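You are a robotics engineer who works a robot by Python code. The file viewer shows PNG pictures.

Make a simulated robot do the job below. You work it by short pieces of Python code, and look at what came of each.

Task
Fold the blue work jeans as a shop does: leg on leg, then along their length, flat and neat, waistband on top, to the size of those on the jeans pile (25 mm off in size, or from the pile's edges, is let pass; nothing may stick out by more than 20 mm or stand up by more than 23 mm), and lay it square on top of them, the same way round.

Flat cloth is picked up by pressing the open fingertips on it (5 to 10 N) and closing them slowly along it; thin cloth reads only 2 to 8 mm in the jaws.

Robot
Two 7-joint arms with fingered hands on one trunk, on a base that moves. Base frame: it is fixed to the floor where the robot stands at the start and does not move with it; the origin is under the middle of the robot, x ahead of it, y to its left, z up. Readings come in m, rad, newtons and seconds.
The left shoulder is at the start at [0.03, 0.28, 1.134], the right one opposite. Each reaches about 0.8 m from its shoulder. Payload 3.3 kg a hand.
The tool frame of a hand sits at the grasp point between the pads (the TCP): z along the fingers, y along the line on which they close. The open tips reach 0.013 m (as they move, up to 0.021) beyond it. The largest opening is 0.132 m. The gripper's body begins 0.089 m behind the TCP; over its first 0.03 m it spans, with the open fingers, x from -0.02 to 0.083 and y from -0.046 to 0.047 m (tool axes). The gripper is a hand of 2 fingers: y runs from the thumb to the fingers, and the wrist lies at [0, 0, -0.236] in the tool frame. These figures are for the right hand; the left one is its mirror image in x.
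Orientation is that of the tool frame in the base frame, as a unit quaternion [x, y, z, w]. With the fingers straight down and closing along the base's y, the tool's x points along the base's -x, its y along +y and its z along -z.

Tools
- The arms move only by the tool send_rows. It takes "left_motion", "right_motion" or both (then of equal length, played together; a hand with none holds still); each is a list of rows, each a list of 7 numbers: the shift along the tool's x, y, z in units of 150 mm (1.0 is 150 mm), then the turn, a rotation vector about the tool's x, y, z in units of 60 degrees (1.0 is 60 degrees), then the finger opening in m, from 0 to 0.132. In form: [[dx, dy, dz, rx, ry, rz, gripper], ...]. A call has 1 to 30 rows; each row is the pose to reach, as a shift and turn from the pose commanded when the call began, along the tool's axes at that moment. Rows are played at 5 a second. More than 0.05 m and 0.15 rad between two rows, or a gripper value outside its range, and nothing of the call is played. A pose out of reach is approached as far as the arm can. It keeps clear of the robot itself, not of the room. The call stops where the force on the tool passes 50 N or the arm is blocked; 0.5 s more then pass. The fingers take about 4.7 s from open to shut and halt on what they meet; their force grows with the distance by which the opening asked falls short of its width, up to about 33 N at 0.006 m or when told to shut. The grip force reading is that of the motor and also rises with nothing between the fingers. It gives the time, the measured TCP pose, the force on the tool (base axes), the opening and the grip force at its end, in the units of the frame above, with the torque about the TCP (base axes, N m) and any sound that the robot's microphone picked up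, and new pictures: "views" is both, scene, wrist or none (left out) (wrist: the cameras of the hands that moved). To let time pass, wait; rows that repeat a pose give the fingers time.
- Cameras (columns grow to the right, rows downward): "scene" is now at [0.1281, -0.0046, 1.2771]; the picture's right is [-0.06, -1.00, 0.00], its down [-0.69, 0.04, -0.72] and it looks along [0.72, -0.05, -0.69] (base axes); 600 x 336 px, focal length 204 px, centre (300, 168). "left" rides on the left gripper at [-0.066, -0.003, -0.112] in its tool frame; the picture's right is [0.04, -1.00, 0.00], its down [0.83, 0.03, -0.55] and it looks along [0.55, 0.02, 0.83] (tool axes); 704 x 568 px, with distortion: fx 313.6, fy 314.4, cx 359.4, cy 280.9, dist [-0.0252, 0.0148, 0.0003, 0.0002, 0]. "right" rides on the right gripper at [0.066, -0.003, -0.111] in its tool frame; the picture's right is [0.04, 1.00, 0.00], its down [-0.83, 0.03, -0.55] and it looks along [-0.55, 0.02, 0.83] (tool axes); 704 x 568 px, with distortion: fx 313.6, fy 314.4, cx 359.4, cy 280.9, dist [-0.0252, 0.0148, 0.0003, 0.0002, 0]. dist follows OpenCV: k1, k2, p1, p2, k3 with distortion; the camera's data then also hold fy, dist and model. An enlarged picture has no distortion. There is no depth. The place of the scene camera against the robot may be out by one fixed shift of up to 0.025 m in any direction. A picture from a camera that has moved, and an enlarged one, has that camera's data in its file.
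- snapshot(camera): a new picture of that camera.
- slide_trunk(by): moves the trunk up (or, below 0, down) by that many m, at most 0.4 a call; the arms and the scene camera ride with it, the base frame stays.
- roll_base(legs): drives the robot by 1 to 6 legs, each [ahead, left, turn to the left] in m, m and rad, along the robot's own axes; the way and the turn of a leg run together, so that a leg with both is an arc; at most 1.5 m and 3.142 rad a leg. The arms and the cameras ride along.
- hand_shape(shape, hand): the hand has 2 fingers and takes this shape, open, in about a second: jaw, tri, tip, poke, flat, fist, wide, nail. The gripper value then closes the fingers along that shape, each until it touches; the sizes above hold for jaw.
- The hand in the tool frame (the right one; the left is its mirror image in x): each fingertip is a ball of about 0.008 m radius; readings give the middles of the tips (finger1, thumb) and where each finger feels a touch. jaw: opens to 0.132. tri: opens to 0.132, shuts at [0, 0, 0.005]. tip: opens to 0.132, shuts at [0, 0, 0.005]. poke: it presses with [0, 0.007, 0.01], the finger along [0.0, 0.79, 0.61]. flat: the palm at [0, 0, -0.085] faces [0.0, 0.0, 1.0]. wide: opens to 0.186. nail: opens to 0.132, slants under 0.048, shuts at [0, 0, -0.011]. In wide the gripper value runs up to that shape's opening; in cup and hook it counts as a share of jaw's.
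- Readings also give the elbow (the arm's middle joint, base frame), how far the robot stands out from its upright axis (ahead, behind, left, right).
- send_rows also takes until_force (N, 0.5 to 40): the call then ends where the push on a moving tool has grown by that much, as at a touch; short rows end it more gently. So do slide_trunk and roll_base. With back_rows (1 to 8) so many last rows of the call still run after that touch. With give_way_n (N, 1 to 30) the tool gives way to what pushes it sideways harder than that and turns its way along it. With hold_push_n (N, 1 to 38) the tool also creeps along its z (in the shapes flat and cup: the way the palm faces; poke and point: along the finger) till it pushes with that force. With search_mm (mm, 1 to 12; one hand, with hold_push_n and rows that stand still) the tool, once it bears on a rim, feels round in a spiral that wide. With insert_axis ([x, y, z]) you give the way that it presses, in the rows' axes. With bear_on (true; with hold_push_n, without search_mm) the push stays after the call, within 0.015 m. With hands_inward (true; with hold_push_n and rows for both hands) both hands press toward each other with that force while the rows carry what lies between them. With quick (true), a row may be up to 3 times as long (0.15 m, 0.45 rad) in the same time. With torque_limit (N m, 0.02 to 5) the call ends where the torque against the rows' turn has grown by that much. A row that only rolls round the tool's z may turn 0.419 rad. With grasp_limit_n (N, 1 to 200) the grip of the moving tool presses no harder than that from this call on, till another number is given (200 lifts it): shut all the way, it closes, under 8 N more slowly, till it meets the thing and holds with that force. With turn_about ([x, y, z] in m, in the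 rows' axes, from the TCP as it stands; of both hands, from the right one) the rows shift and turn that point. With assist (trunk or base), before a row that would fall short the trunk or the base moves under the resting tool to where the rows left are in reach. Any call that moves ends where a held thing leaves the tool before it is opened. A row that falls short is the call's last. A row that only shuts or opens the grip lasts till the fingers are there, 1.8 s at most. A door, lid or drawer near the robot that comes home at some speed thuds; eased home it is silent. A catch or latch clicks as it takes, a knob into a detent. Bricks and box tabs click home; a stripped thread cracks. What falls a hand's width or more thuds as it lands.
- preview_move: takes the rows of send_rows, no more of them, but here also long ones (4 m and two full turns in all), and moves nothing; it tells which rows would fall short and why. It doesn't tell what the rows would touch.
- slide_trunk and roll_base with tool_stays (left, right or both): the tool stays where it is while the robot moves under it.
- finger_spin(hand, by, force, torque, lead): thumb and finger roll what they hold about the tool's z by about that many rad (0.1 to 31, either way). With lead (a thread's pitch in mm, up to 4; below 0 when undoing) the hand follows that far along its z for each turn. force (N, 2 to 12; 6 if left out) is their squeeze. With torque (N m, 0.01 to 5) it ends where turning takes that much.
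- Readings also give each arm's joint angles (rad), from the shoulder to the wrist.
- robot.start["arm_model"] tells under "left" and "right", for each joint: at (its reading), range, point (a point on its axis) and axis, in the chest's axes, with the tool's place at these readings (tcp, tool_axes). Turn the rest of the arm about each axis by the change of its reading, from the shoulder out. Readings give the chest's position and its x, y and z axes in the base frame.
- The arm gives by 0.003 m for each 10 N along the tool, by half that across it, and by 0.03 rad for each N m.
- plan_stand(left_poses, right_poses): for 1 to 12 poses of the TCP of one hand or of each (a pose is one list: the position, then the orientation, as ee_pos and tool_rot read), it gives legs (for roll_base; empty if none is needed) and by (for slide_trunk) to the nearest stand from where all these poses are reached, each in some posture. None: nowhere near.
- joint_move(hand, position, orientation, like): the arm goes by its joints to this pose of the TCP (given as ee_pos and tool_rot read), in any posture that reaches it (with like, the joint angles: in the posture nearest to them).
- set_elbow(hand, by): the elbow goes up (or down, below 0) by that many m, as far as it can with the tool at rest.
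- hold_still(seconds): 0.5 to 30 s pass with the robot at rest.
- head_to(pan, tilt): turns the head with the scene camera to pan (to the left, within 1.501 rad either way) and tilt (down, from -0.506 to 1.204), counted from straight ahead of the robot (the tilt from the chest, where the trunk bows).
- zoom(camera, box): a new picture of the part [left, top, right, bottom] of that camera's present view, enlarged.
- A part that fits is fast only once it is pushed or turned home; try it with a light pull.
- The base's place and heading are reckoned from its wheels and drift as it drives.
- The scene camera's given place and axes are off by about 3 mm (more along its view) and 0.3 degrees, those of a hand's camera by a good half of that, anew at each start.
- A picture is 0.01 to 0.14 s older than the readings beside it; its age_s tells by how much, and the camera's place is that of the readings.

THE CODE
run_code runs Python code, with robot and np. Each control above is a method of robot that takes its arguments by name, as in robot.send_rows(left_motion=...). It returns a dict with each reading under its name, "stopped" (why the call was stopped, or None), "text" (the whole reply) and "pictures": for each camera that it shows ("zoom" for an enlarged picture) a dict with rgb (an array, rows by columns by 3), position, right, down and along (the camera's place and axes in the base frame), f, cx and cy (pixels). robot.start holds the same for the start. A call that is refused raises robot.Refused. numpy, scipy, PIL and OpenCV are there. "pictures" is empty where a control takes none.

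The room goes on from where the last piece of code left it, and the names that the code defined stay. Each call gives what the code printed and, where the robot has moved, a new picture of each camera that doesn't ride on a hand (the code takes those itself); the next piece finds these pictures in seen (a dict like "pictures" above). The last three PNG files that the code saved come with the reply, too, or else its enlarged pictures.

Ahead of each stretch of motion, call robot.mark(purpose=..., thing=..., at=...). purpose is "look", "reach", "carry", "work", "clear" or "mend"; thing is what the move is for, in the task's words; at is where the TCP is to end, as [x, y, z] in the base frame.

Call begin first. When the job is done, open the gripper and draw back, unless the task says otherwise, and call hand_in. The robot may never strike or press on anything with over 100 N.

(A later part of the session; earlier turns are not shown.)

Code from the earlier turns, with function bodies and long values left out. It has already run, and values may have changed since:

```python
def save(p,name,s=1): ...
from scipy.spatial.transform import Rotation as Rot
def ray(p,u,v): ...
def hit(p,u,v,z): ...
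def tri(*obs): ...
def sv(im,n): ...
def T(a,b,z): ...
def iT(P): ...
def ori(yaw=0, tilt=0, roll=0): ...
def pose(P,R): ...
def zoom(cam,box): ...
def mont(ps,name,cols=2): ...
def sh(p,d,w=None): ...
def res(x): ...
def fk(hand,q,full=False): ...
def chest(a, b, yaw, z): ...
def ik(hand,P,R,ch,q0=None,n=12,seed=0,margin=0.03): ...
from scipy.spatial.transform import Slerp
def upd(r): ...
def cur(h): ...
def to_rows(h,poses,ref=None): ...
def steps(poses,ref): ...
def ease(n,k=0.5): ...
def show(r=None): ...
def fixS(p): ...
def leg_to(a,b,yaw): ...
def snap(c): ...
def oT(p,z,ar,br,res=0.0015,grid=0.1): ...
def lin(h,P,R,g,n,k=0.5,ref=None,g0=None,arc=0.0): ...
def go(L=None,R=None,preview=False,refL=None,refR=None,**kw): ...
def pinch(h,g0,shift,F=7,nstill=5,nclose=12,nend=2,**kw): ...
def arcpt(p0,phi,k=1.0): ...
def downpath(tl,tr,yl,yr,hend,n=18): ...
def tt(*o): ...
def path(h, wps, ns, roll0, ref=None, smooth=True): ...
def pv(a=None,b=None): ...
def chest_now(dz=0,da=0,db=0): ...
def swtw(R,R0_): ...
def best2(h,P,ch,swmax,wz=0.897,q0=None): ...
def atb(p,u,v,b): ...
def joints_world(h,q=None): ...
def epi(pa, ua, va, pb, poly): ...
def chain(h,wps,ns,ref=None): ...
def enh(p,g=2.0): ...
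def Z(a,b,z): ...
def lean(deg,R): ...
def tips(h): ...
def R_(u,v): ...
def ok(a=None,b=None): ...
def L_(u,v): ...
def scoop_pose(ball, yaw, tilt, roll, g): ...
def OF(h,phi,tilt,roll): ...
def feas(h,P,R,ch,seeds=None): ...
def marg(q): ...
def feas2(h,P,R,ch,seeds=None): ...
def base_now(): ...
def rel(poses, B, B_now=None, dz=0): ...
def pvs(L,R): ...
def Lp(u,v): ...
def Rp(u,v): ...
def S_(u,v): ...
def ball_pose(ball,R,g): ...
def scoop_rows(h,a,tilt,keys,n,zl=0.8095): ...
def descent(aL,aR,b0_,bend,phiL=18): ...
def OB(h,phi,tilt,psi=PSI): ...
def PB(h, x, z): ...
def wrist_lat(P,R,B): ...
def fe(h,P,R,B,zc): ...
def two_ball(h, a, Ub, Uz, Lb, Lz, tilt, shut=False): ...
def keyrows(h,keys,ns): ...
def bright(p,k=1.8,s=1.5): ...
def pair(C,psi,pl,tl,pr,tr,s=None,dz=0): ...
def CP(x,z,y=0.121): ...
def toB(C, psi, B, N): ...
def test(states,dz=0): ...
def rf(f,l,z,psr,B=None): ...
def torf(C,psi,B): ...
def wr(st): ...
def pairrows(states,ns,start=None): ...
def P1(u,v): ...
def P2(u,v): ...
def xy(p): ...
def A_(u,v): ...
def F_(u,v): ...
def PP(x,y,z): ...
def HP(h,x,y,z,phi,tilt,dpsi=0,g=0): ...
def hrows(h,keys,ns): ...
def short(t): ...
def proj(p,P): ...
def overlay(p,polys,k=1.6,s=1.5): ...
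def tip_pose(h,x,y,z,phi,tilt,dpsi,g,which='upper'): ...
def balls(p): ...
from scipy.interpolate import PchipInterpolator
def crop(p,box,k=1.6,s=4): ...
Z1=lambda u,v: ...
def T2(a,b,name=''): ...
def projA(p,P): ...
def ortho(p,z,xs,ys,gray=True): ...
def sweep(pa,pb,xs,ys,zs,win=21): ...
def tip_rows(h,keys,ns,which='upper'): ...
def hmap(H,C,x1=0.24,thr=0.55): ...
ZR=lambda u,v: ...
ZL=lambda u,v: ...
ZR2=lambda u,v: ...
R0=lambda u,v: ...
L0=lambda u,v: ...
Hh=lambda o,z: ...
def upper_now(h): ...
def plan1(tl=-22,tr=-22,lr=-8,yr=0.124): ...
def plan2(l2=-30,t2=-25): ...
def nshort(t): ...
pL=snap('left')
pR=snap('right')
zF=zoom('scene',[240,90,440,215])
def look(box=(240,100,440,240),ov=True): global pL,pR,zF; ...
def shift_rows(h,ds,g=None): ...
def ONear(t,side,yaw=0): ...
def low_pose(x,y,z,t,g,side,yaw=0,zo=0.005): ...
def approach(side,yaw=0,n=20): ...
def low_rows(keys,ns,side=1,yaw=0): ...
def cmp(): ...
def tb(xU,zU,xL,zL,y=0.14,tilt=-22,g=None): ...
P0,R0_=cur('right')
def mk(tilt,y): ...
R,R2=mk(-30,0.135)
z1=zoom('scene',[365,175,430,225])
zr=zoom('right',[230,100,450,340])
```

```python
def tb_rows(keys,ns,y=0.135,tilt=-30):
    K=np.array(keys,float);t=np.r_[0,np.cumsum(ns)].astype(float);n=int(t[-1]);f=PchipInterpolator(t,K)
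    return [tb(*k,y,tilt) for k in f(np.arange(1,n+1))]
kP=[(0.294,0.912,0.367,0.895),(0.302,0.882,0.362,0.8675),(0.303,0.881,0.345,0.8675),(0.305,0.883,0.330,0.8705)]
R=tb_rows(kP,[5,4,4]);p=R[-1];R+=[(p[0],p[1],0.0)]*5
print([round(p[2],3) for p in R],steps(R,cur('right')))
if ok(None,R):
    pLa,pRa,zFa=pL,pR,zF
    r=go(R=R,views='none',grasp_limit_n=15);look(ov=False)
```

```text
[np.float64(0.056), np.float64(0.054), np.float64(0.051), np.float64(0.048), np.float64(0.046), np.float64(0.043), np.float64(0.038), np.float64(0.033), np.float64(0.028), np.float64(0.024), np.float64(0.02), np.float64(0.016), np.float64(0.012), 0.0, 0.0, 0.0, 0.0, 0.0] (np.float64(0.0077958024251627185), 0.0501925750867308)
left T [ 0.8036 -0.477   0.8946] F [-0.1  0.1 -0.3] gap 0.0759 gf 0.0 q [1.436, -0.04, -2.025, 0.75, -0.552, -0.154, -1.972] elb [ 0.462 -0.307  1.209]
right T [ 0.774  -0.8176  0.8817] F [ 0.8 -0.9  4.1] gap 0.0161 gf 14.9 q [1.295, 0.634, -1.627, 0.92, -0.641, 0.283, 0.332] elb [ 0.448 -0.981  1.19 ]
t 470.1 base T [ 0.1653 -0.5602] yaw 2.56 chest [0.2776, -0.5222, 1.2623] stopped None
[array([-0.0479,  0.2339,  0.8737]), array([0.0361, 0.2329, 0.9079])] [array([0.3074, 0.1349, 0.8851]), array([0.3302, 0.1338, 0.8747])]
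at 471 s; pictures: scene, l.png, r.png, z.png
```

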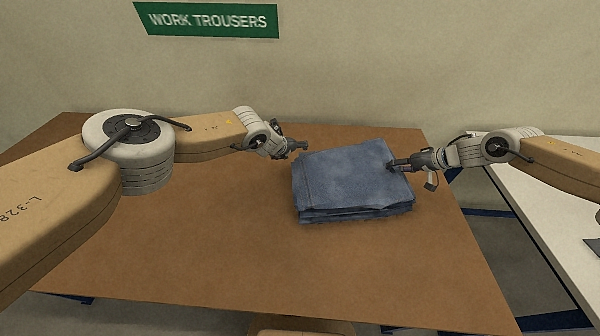

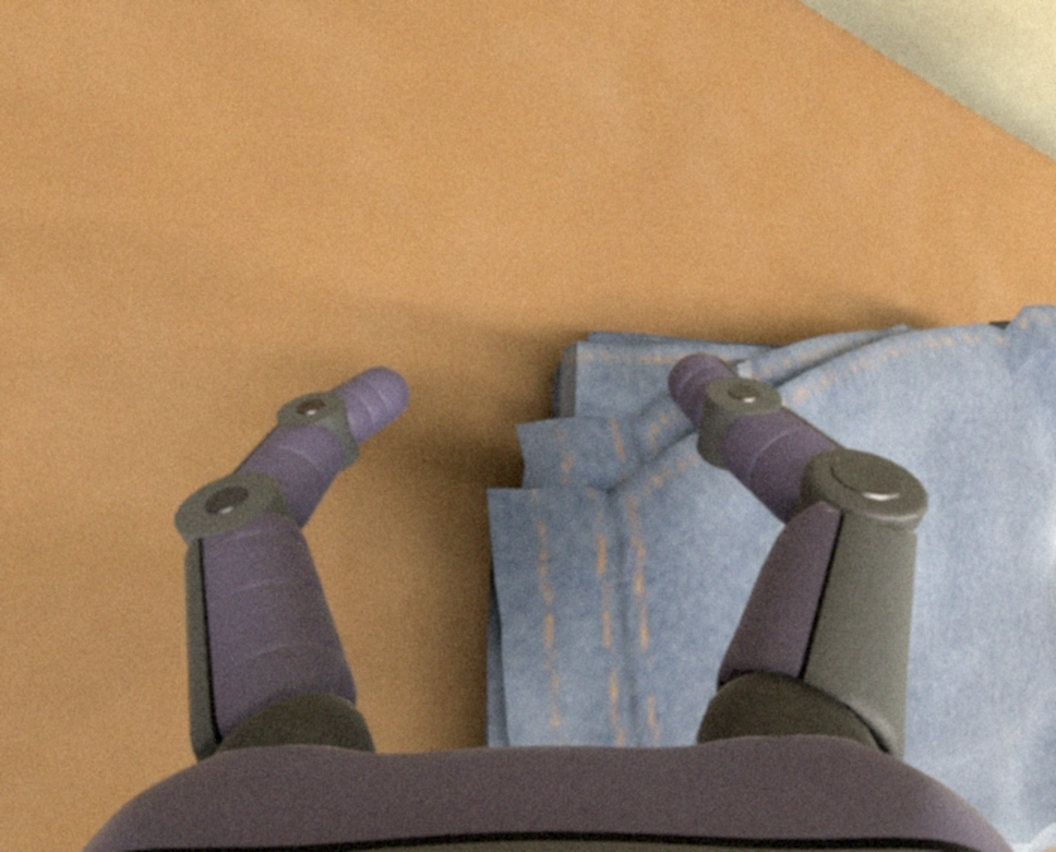

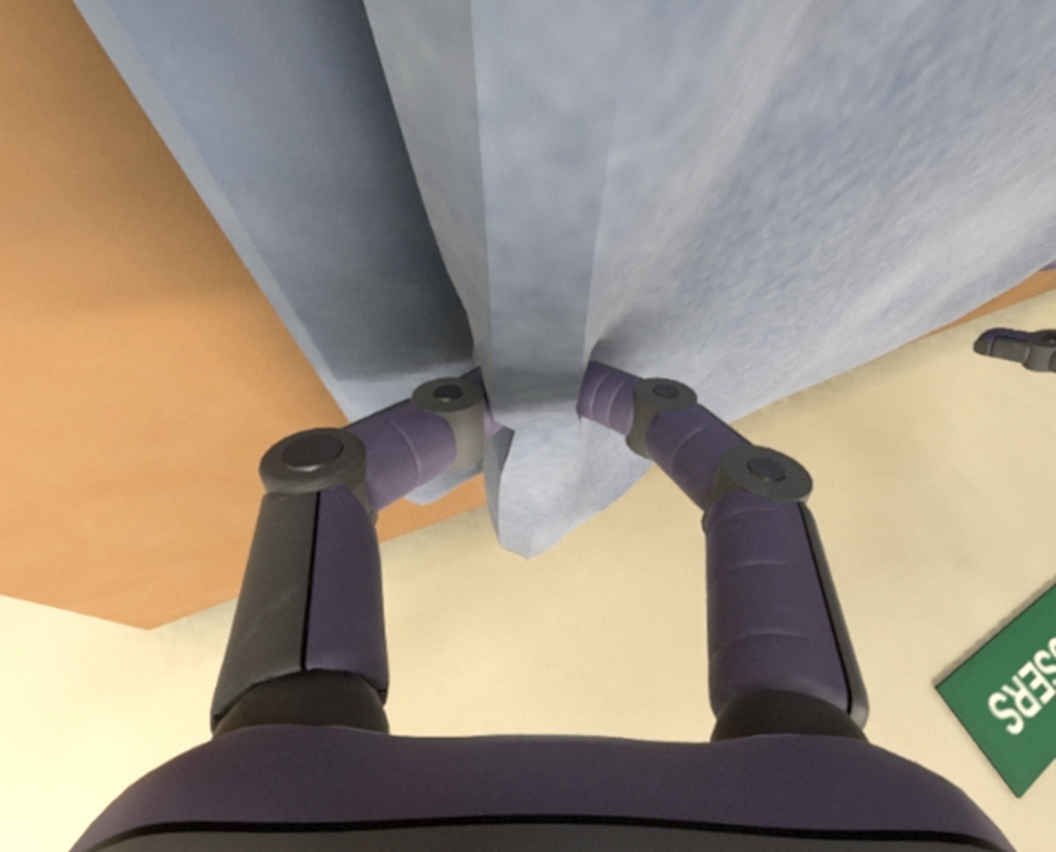

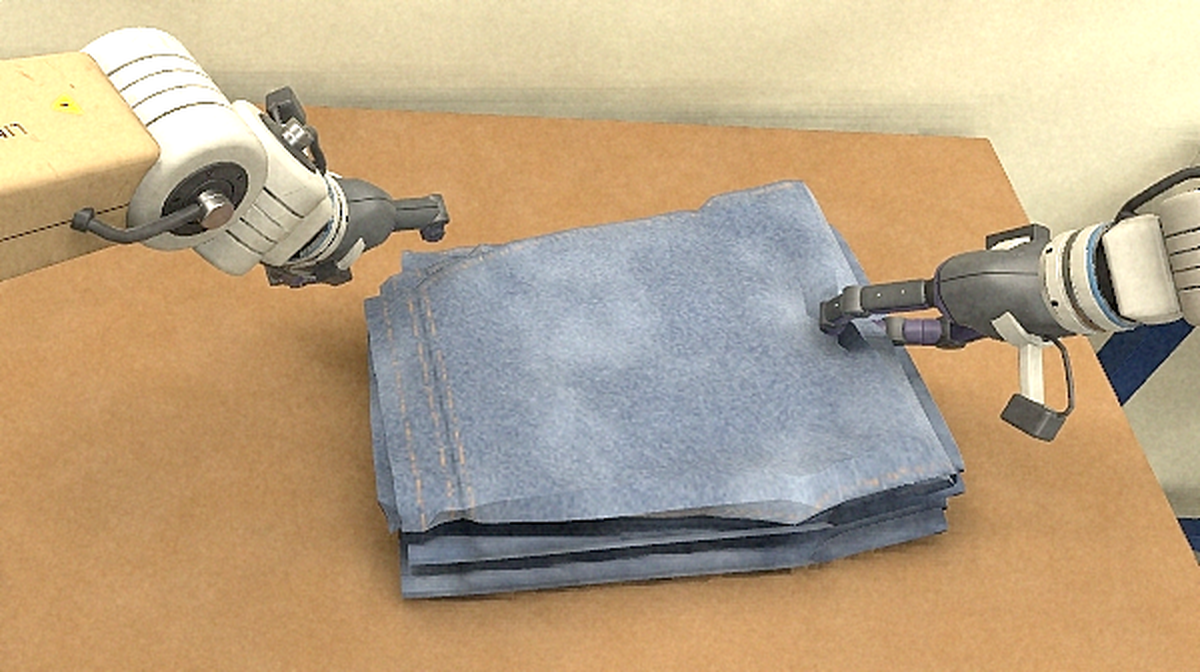

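```python
pLa,pRa,zFa=pL,pR,zF
R=shift_rows('right',[(0,0,0.003),(0.001,0,0.005),(0.004,0,0.006),(0.009,0,0.006),(0.014,0,0.006),(0.019,0,0.006),(0.0225,0,0.006),(0.024,0,0.006)],0.0)
robot.mark(purpose='carry',thing='folded blue work jeans (square on the pile)',at=[float(v) for v in R[-1][0]])
if ok(None,R):
    r=go(R=R,views='none');look(ov=True)
```

```text
left T [ 0.8036 -0.4769  0.8946] F [-0.2  0.  -0.5] gap 0.0759 gf 0.1 q [1.436, -0.042, -2.023, 0.75, -0.553, -0.154, -1.972] elb [ 0.462 -0.308  1.209]
right T [ 0.7781 -0.8378  0.8862] F [-1.5  5.6  0.4] gap 0.0147 gf 15.3 q [1.311, 0.635, -1.644, 0.836, -0.658, 0.365, 0.291] elb [ 0.448 -0.982  1.194]
t 473.4 base T [ 0.1653 -0.5602] yaw 2.56 chest [0.2777, -0.5212, 1.2623] stopped None
[array([-0.048 ,  0.2339,  0.8737]), array([0.036 , 0.233 , 0.9079])] [array([0.3265, 0.1358, 0.8887]), array([0.3501, 0.1343, 0.8788])]
at 474 s; pictures: scene, l.png, r.png, z.png
```

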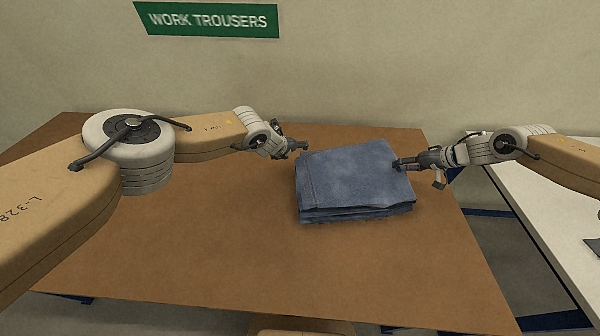

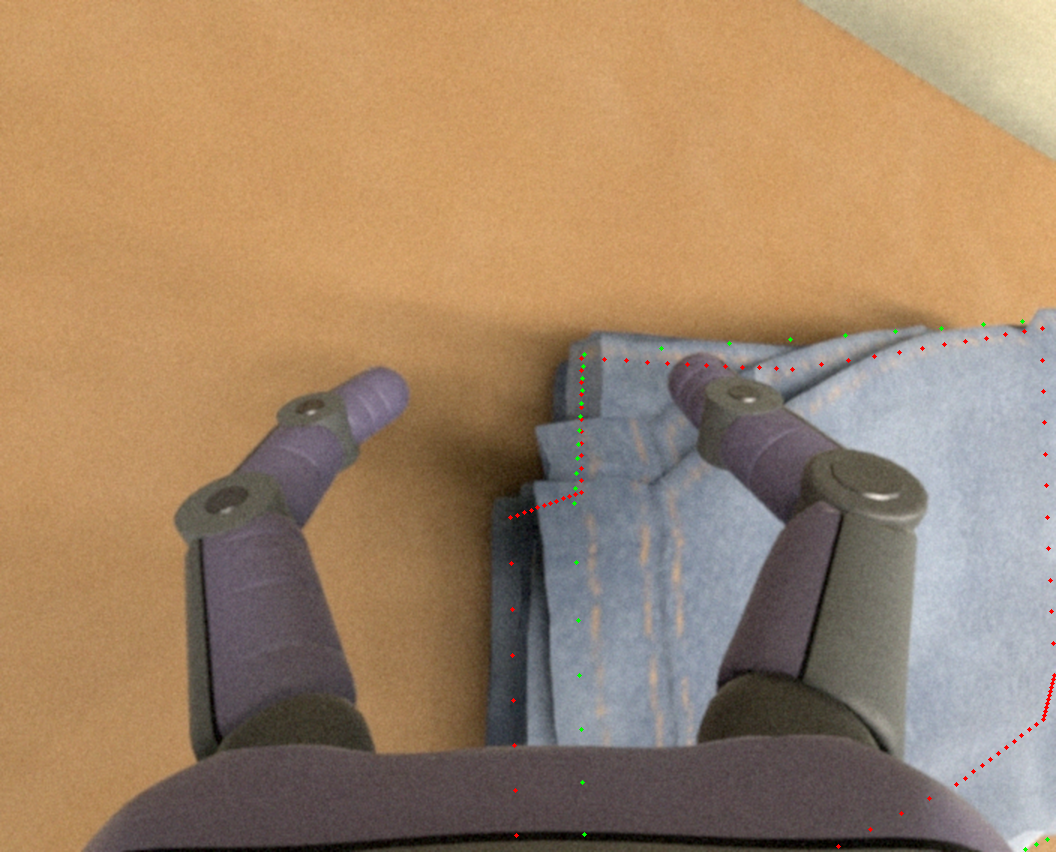

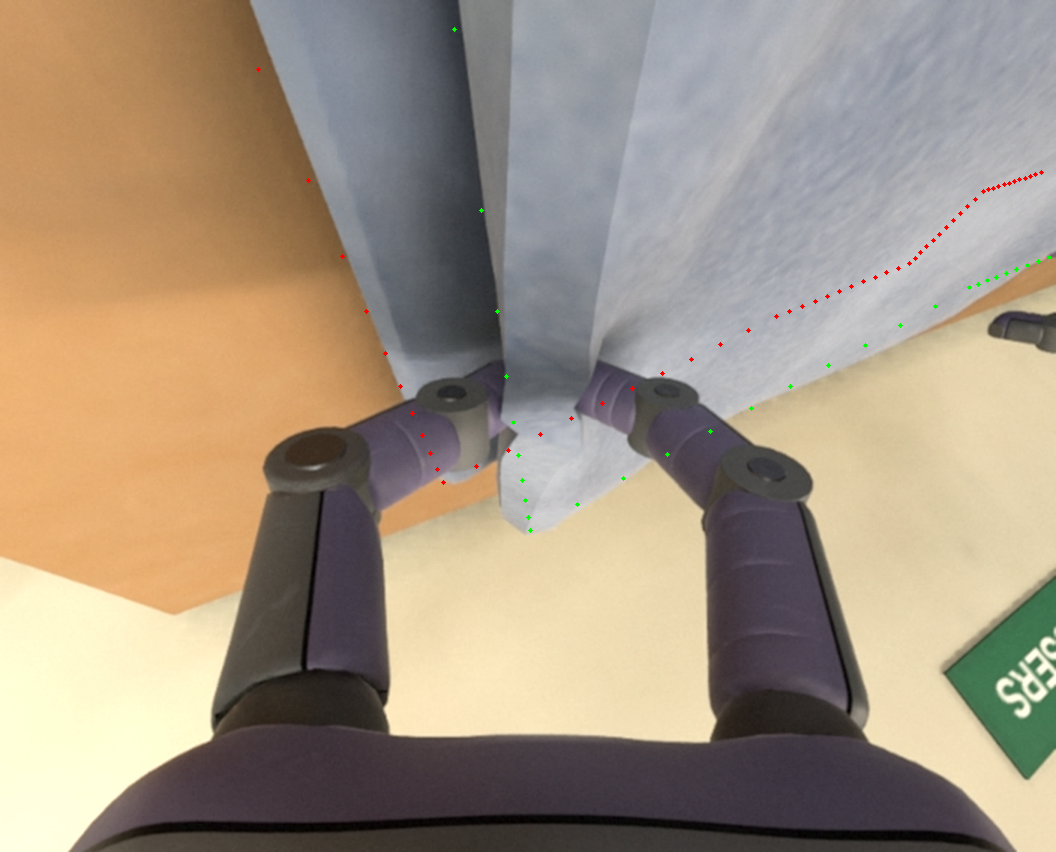

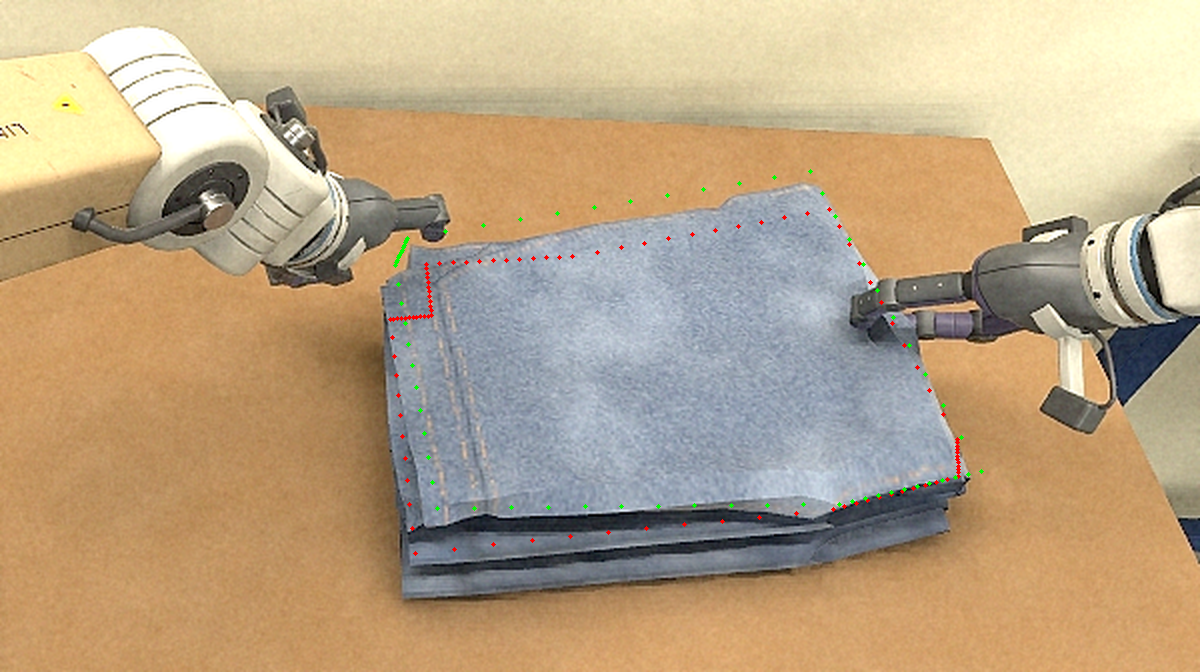

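```python
print(Hh(Lp(535,481),0.888),Hh(Lp(536,426),0.877),Hh(Lp(601,334),0.874))
R=shift_rows('right',[(x,0,0) for x in(0.002,0.005,0.008,0.0105,0.012)],0.0)
if ok(None,R):
    r=go(R=R,views='none');look(ov=True)
```

```text
[-0.0074  0.2069  0.888 ] [-0.0025  0.2227  0.877 ] [0.0232 0.2531 0.874 ]
left T [ 0.8036 -0.4768  0.8946] F [-0.1  0.1 -0.4] gap 0.0759 gf 0.1 q [1.436, -0.042, -2.023, 0.75, -0.553, -0.154, -1.972] elb [ 0.462 -0.308  1.209]
right T [ 0.7811 -0.8495  0.8861] F [-1.4  5.7  0.7] gap 0.0147 gf 14.6 q [1.318, 0.623, -1.663, 0.77, -0.66, 0.419, 0.267] elb [ 0.45  -0.979  1.194]
t 479.1 base T [ 0.1653 -0.5602] yaw 2.56 chest [0.2777, -0.5212, 1.2623] stopped None
[array([-0.0481,  0.2339,  0.8737]), array([0.0359, 0.233 , 0.9079])] [array([0.3386, 0.1362, 0.8886]), array([0.3621, 0.1348, 0.8787])]
at 480 s; pictures: scene, l.png, r.png, z.png
```

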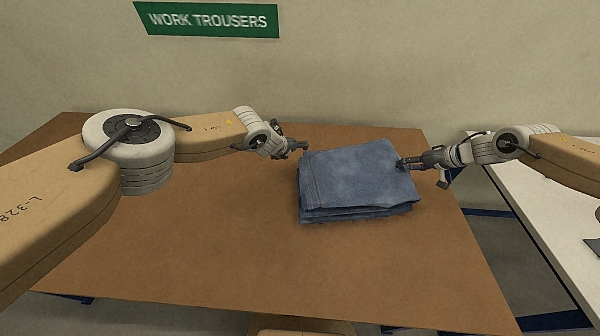

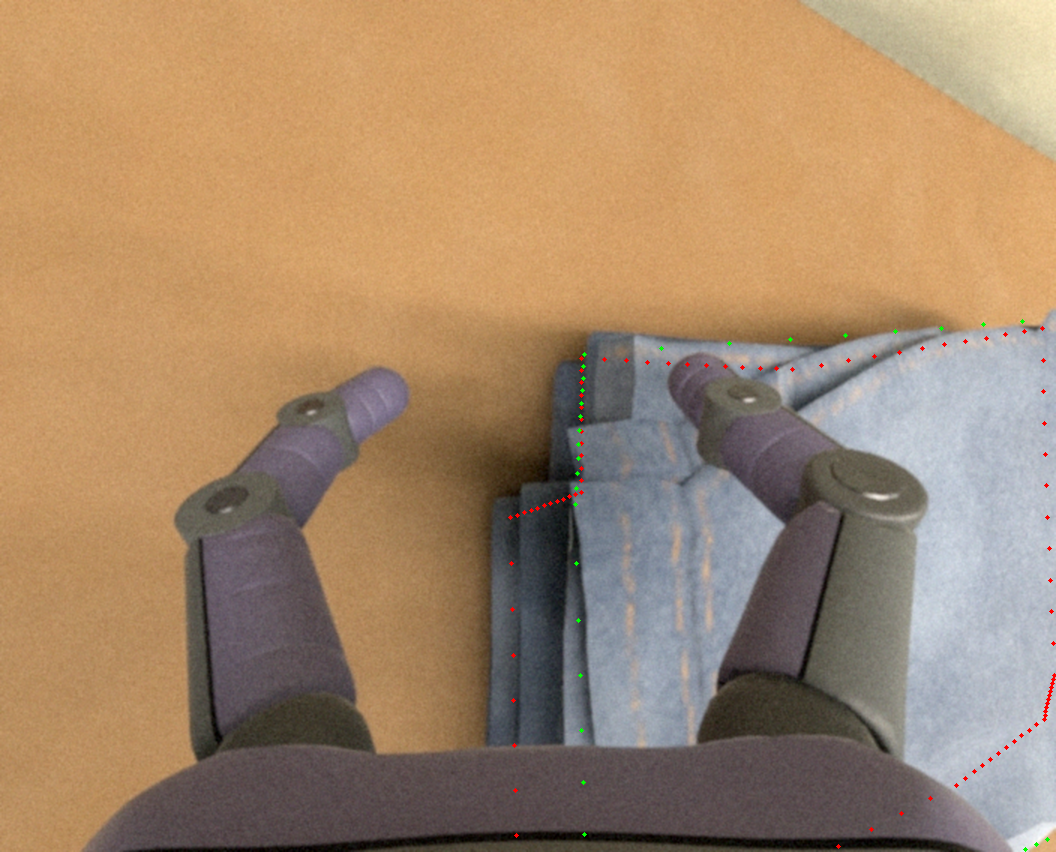

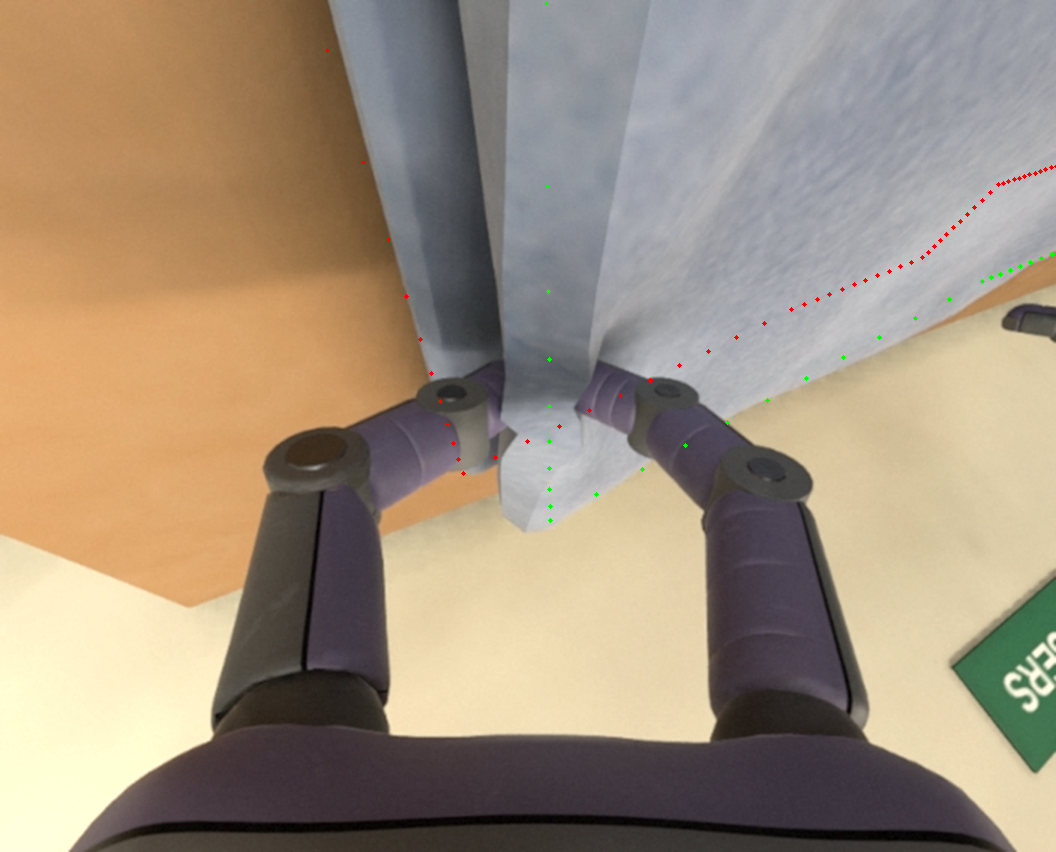

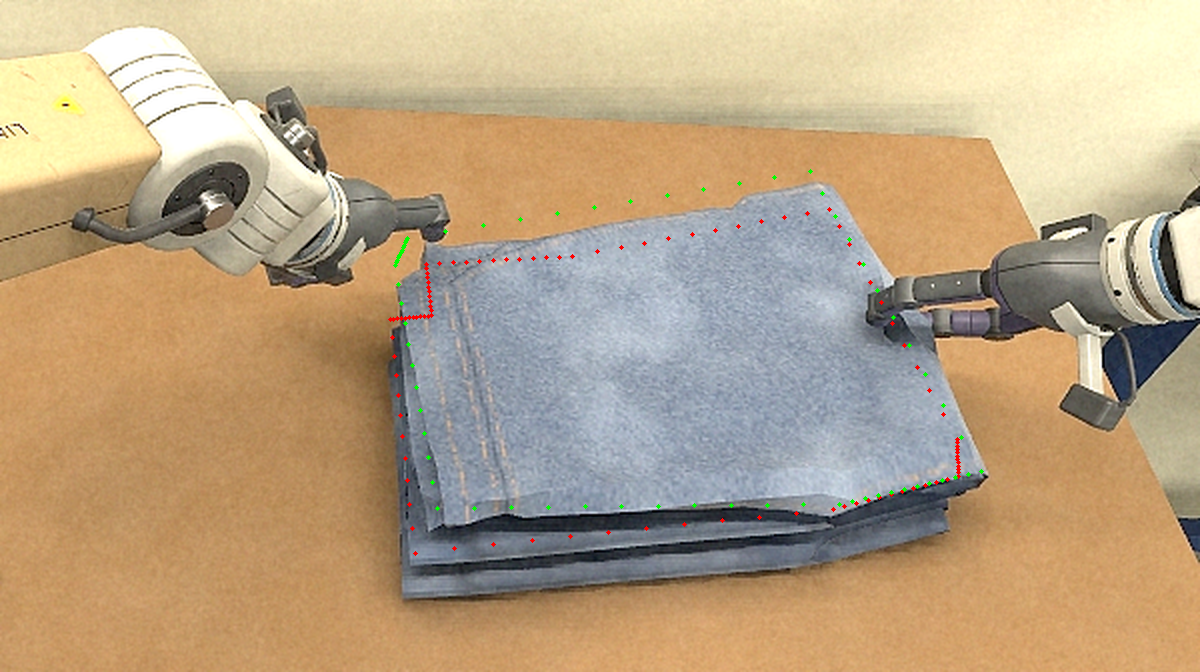

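```python
print(Hh(Lp(571,482),0.888),Hh(Lp(568,428),0.877),Hh(Lp(634,336),0.874),balls((*cur('right'),0.0147)))
kQ=[(0.3345,0.8885,0.3625,0.8755),(0.336,0.886,0.378,0.871),(0.336,0.888,0.396,0.872),(0.335,0.91,0.402,0.895)]
R=tb_rows(kQ,[3,4,3])
# go on to a raised pose on the near side, from which the camera looks along the right edge
cR=xy(iT(R[-1][0]));phR=-np.degrees(np.arctan2(0.015,0.067))
kE=[(cR[0],cR[1],cR[2],phR,-30,0,R[-1][2]),(0.355,0.06,0.965,-8,-24,0,0.085),(0.335,-0.085,0.99,0,-16,0,0.12)]
R+=hrows('right',kE,[6,8])
cL=xy(iT(cur('left')[0]))
kL8=[(cL[0],cL[1],cL[2],22,-34,0,0.075),(-0.04,0.19,0.96,24,-26,0,0.10),(-0.09,0.10,1.02,22,-18,0,0.132)]
Lr=hrows('left',kL8,[7,7]);L=[(*cur('left'),0.075)]*(len(R)-len(Lr))+Lr
print(steps(L,cur('left')),steps(R,cur('right')),short(pvs(L,R)),[round(p[2],3) for p in R])
```

```text
[0.0038 0.2059 0.888 ] [0.0083 0.2217 0.877 ] [0.0361 0.2529 0.874 ] [array([0.3376, 0.1355, 0.8899]), array([0.3649, 0.1354, 0.8761])]
(np.float64(0.019642438294344346), 0.02553479100379021) (np.float64(0.02212591573286972), 0.06696685481330696) every row is in reach [np.float64(0.019), np.float64(0.024), np.float64(0.029), np.float64(0.033), np.float64(0.038), np.float64(0.043), np.float64(0.046), np.float64(0.049), np.float64(0.051), np.float64(0.053), np.float64(0.056), np.float64(0.06), np.float64(0.066), np.float64(0.071), np.float64(0.077), np.float64(0.084), np.float64(0.09), np.float64(0.096), np.float64(0.101), np.float64(0.107), np.float64(0.111), np.float64(0.115), np.float64(0.118), np.float64(0.12)]
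at 484 s; pictures: scene
```

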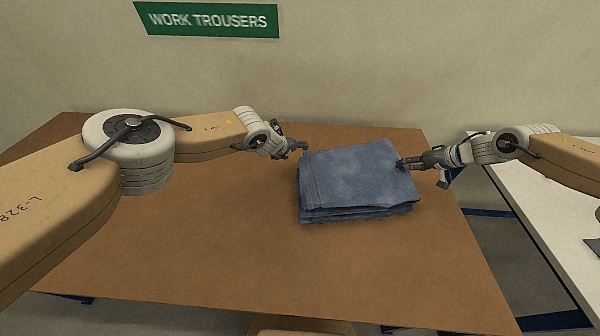

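```python
R1=R[:10]
robot.mark(purpose='clear',thing='folded blue work jeans',at=[float(v) for v in R[-1][0]])
if ok(None,R1):
    r=go(R=R1,views='none');look(ov=True)
```

```text
left T [ 0.8036 -0.4769  0.8946] F [ 0.5 -0.3 -0.6] gap 0.0759 gf 0.1 q [1.44, -0.038, -2.023, 0.756, -0.553, -0.155, -1.97] elb [ 0.462 -0.307  1.209]
right T [ 0.7839 -0.8682  0.9071] F [0.1 0.9 0.9] gap 0.0529 gf 0.0 q [1.452, 0.681, -1.766, 1.031, -0.714, 0.117, 0.321] elb [ 0.448 -0.994  1.225]
t 486.3 base T [ 0.1653 -0.5602] yaw 2.56 chest [0.2778, -0.522, 1.2616] stopped None
[array([-0.048 ,  0.2339,  0.8737]), array([0.036 , 0.233 , 0.9079])] [array([0.3365, 0.1351, 0.9107]), array([0.4045, 0.1353, 0.8953])]
at 486 s; pictures: scene, l.png, r.png, z.png
```

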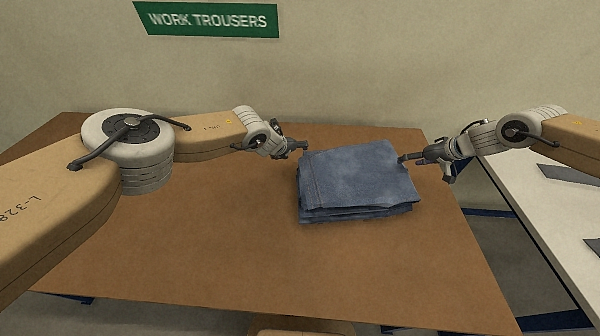

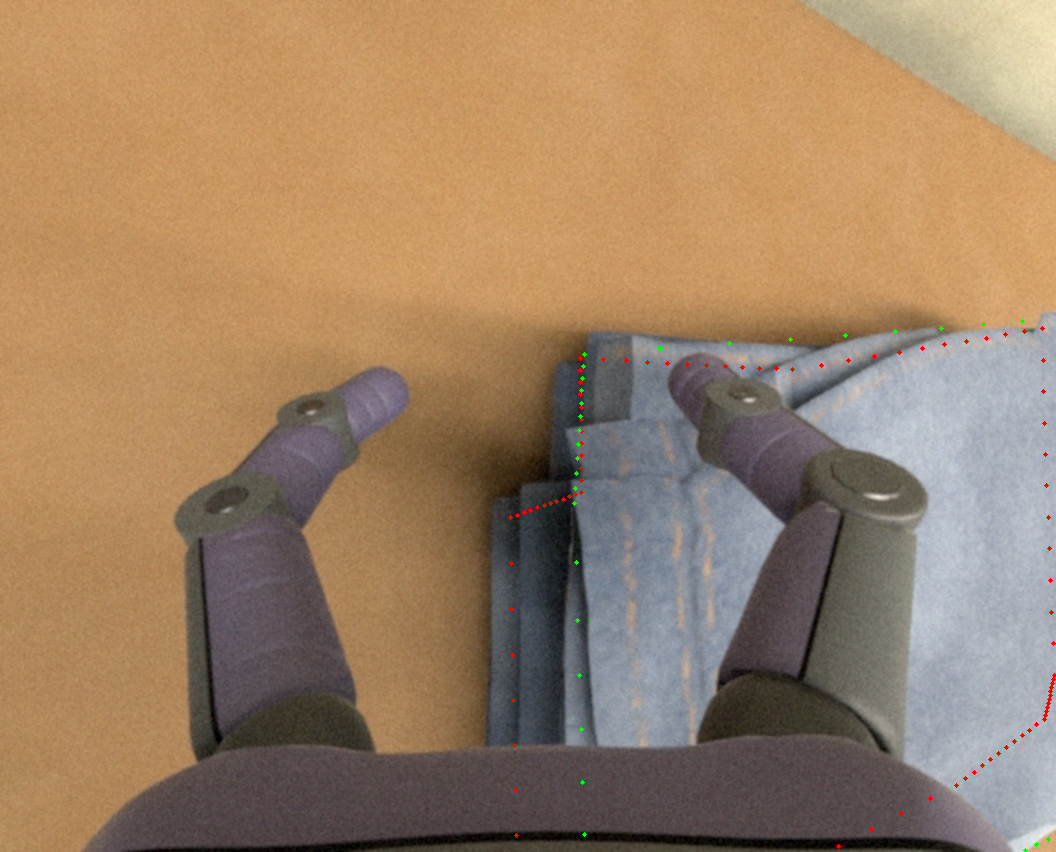

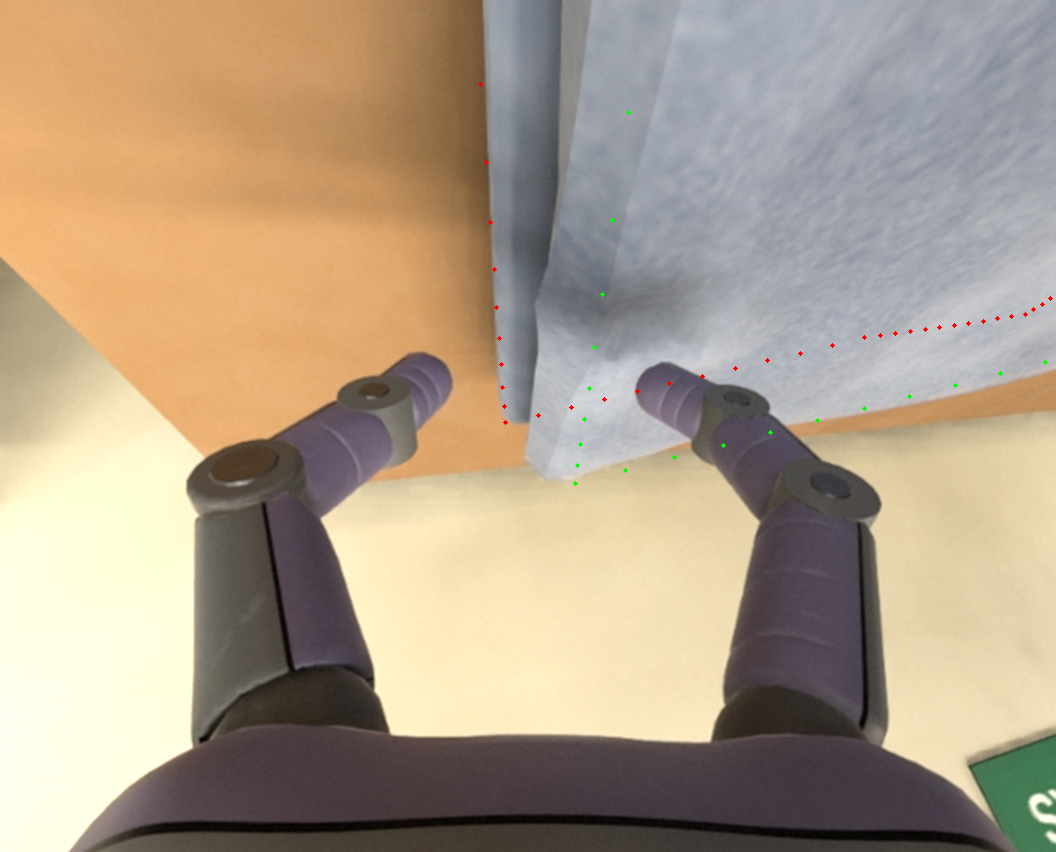

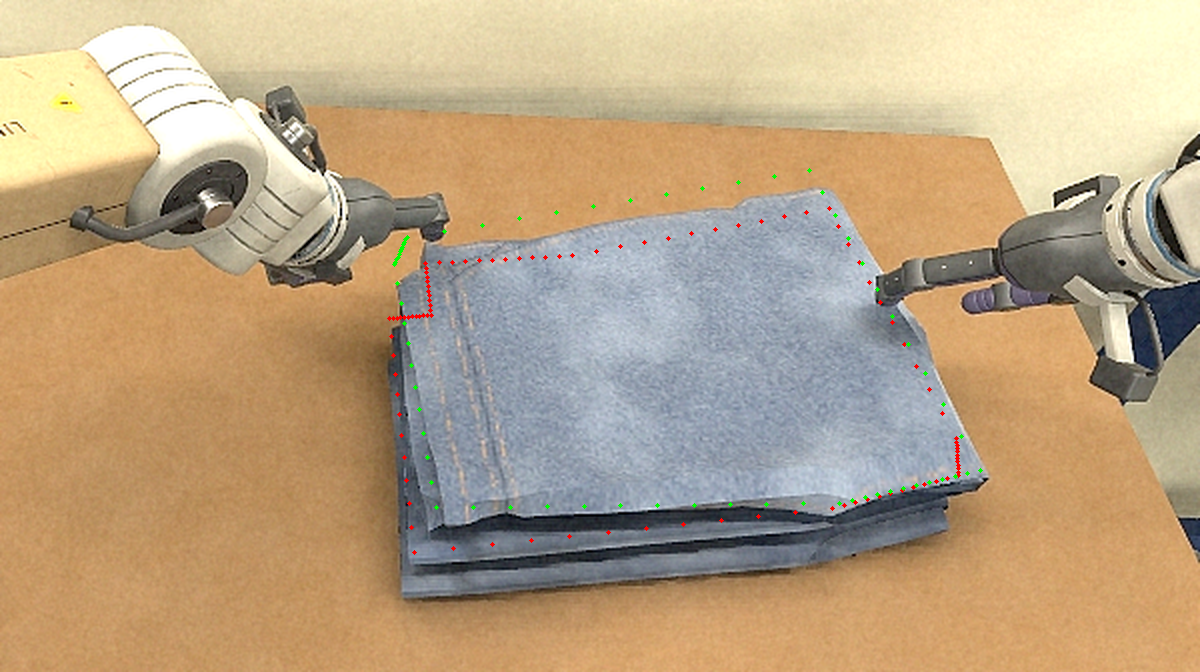

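```python
z1=zoom('scene',[365,140,425,190]);sv(bright(z1,1.9,2),'z.png')
print(xy(iT(np.array(pR['position']))))
T2(Rp(538,300),F_(924,333),'bump');T2(Rp(527,460),F_(822,188),'far corner')
for z in(0.865,0.88):print(z,[Hh(Rp(*uv),z)[:2] for uv in[(562,5),(559,150),(548,265),(538,300),(532,400),(527,460)]],'top',[Hh(Rp(*uv),z)[:2] for uv in[(590,5),(570,150)]])
print('pile',[Hh(Rp(*uv),0.84)[:2] for uv in[(482,3),(490,220),(503,410)]])
```

```text
[0.3865 0.0197 0.9677]
bump [0.3659 0.1134 0.8824] 0.0057
far corner [0.3639 0.2818 0.8651] 0.0024
0.865 [array([0.3604, 0.0626]), array([0.3589, 0.0906]), array([0.3597, 0.1274]), array([0.3624, 0.1429]), array([0.3631, 0.2121]), array([0.3647, 0.2875])] top [array([0.3551, 0.0628]), array([0.3562, 0.0908])]
0.88 [array([0.3642, 0.0563]), array([0.363 , 0.0802]), array([0.3637, 0.1117]), array([0.3659, 0.1249]), array([0.3665, 0.184 ]), array([0.3679, 0.2484])] top [array([0.3597, 0.0565]), array([0.3607, 0.0804])]
pile [array([0.3723, 0.0718]), array([0.374 , 0.1299]), array([0.3746, 0.2655])]
at 486 s; pictures: z.png
```

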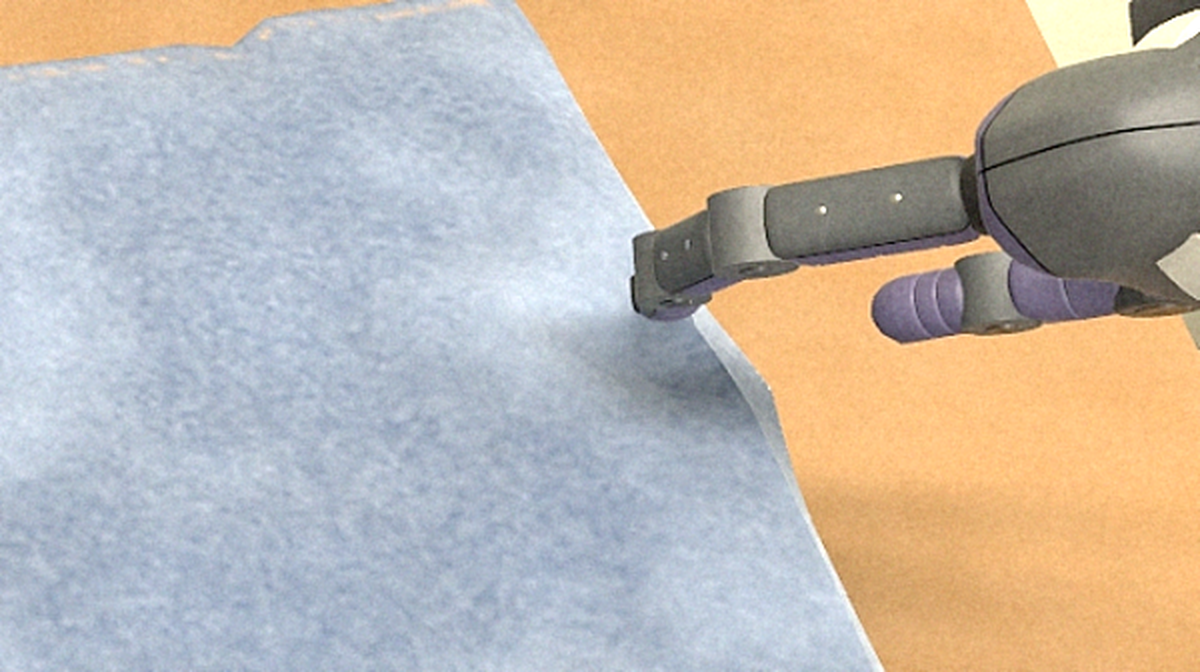

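```python
pL0,pR0=pL,pR
R2=R[10:];L2=Lr
print(steps(L2,cur('left')),steps(R2,cur('right')))
if ok(L2,R2):
    r=go(L=L2,R=R2,views='none');look(ov=False)
    zl=zoom('left',[320,60,640,380]);sv(bright(zl,1.4,1.6),'l.png')
    zr=zoom('right',[310,150,704,440]);sv(bright(zr,1.5,1.6),'r.png')
    zF=zoom('scene',[280,125,430,235]);sv(bright(zF,1.7,2),'z.png')
```

```text
(np.float64(0.019642438294344346), 0.02553479100379021) (np.float64(0.02212591573286972), 0.030346159271622403)
left T [ 0.6595 -0.4213  1.0206] F [ 0.1 -0.3 -0.6] gap 0.132 gf 0.1 q [1.822, 0.471, -1.819, 1.693, -0.979, -0.054, -1.682] elb [ 0.436 -0.163  1.32 ]
right T [ 0.5627 -0.8761  0.99  ] F [0.  0.5 0.2] gap 0.1201 gf 0.0 q [1.936, 1.005, -1.925, 2.183, -1.269, -0.115, 0.995] elb [ 0.381 -1.066  1.315]
t 490.3 base T [ 0.1653 -0.5602] yaw 2.56 chest [0.2765, -0.5216, 1.2616] stopped None
[array([-0.1588,  0.1018,  0.988 ]), array([-0.0201,  0.1016,  1.0446])] [array([ 0.2667, -0.0841,  0.9855]), array([ 0.4036, -0.0842,  0.9851])]
at 490 s; pictures: scene, l.png, r.png, z.png
```

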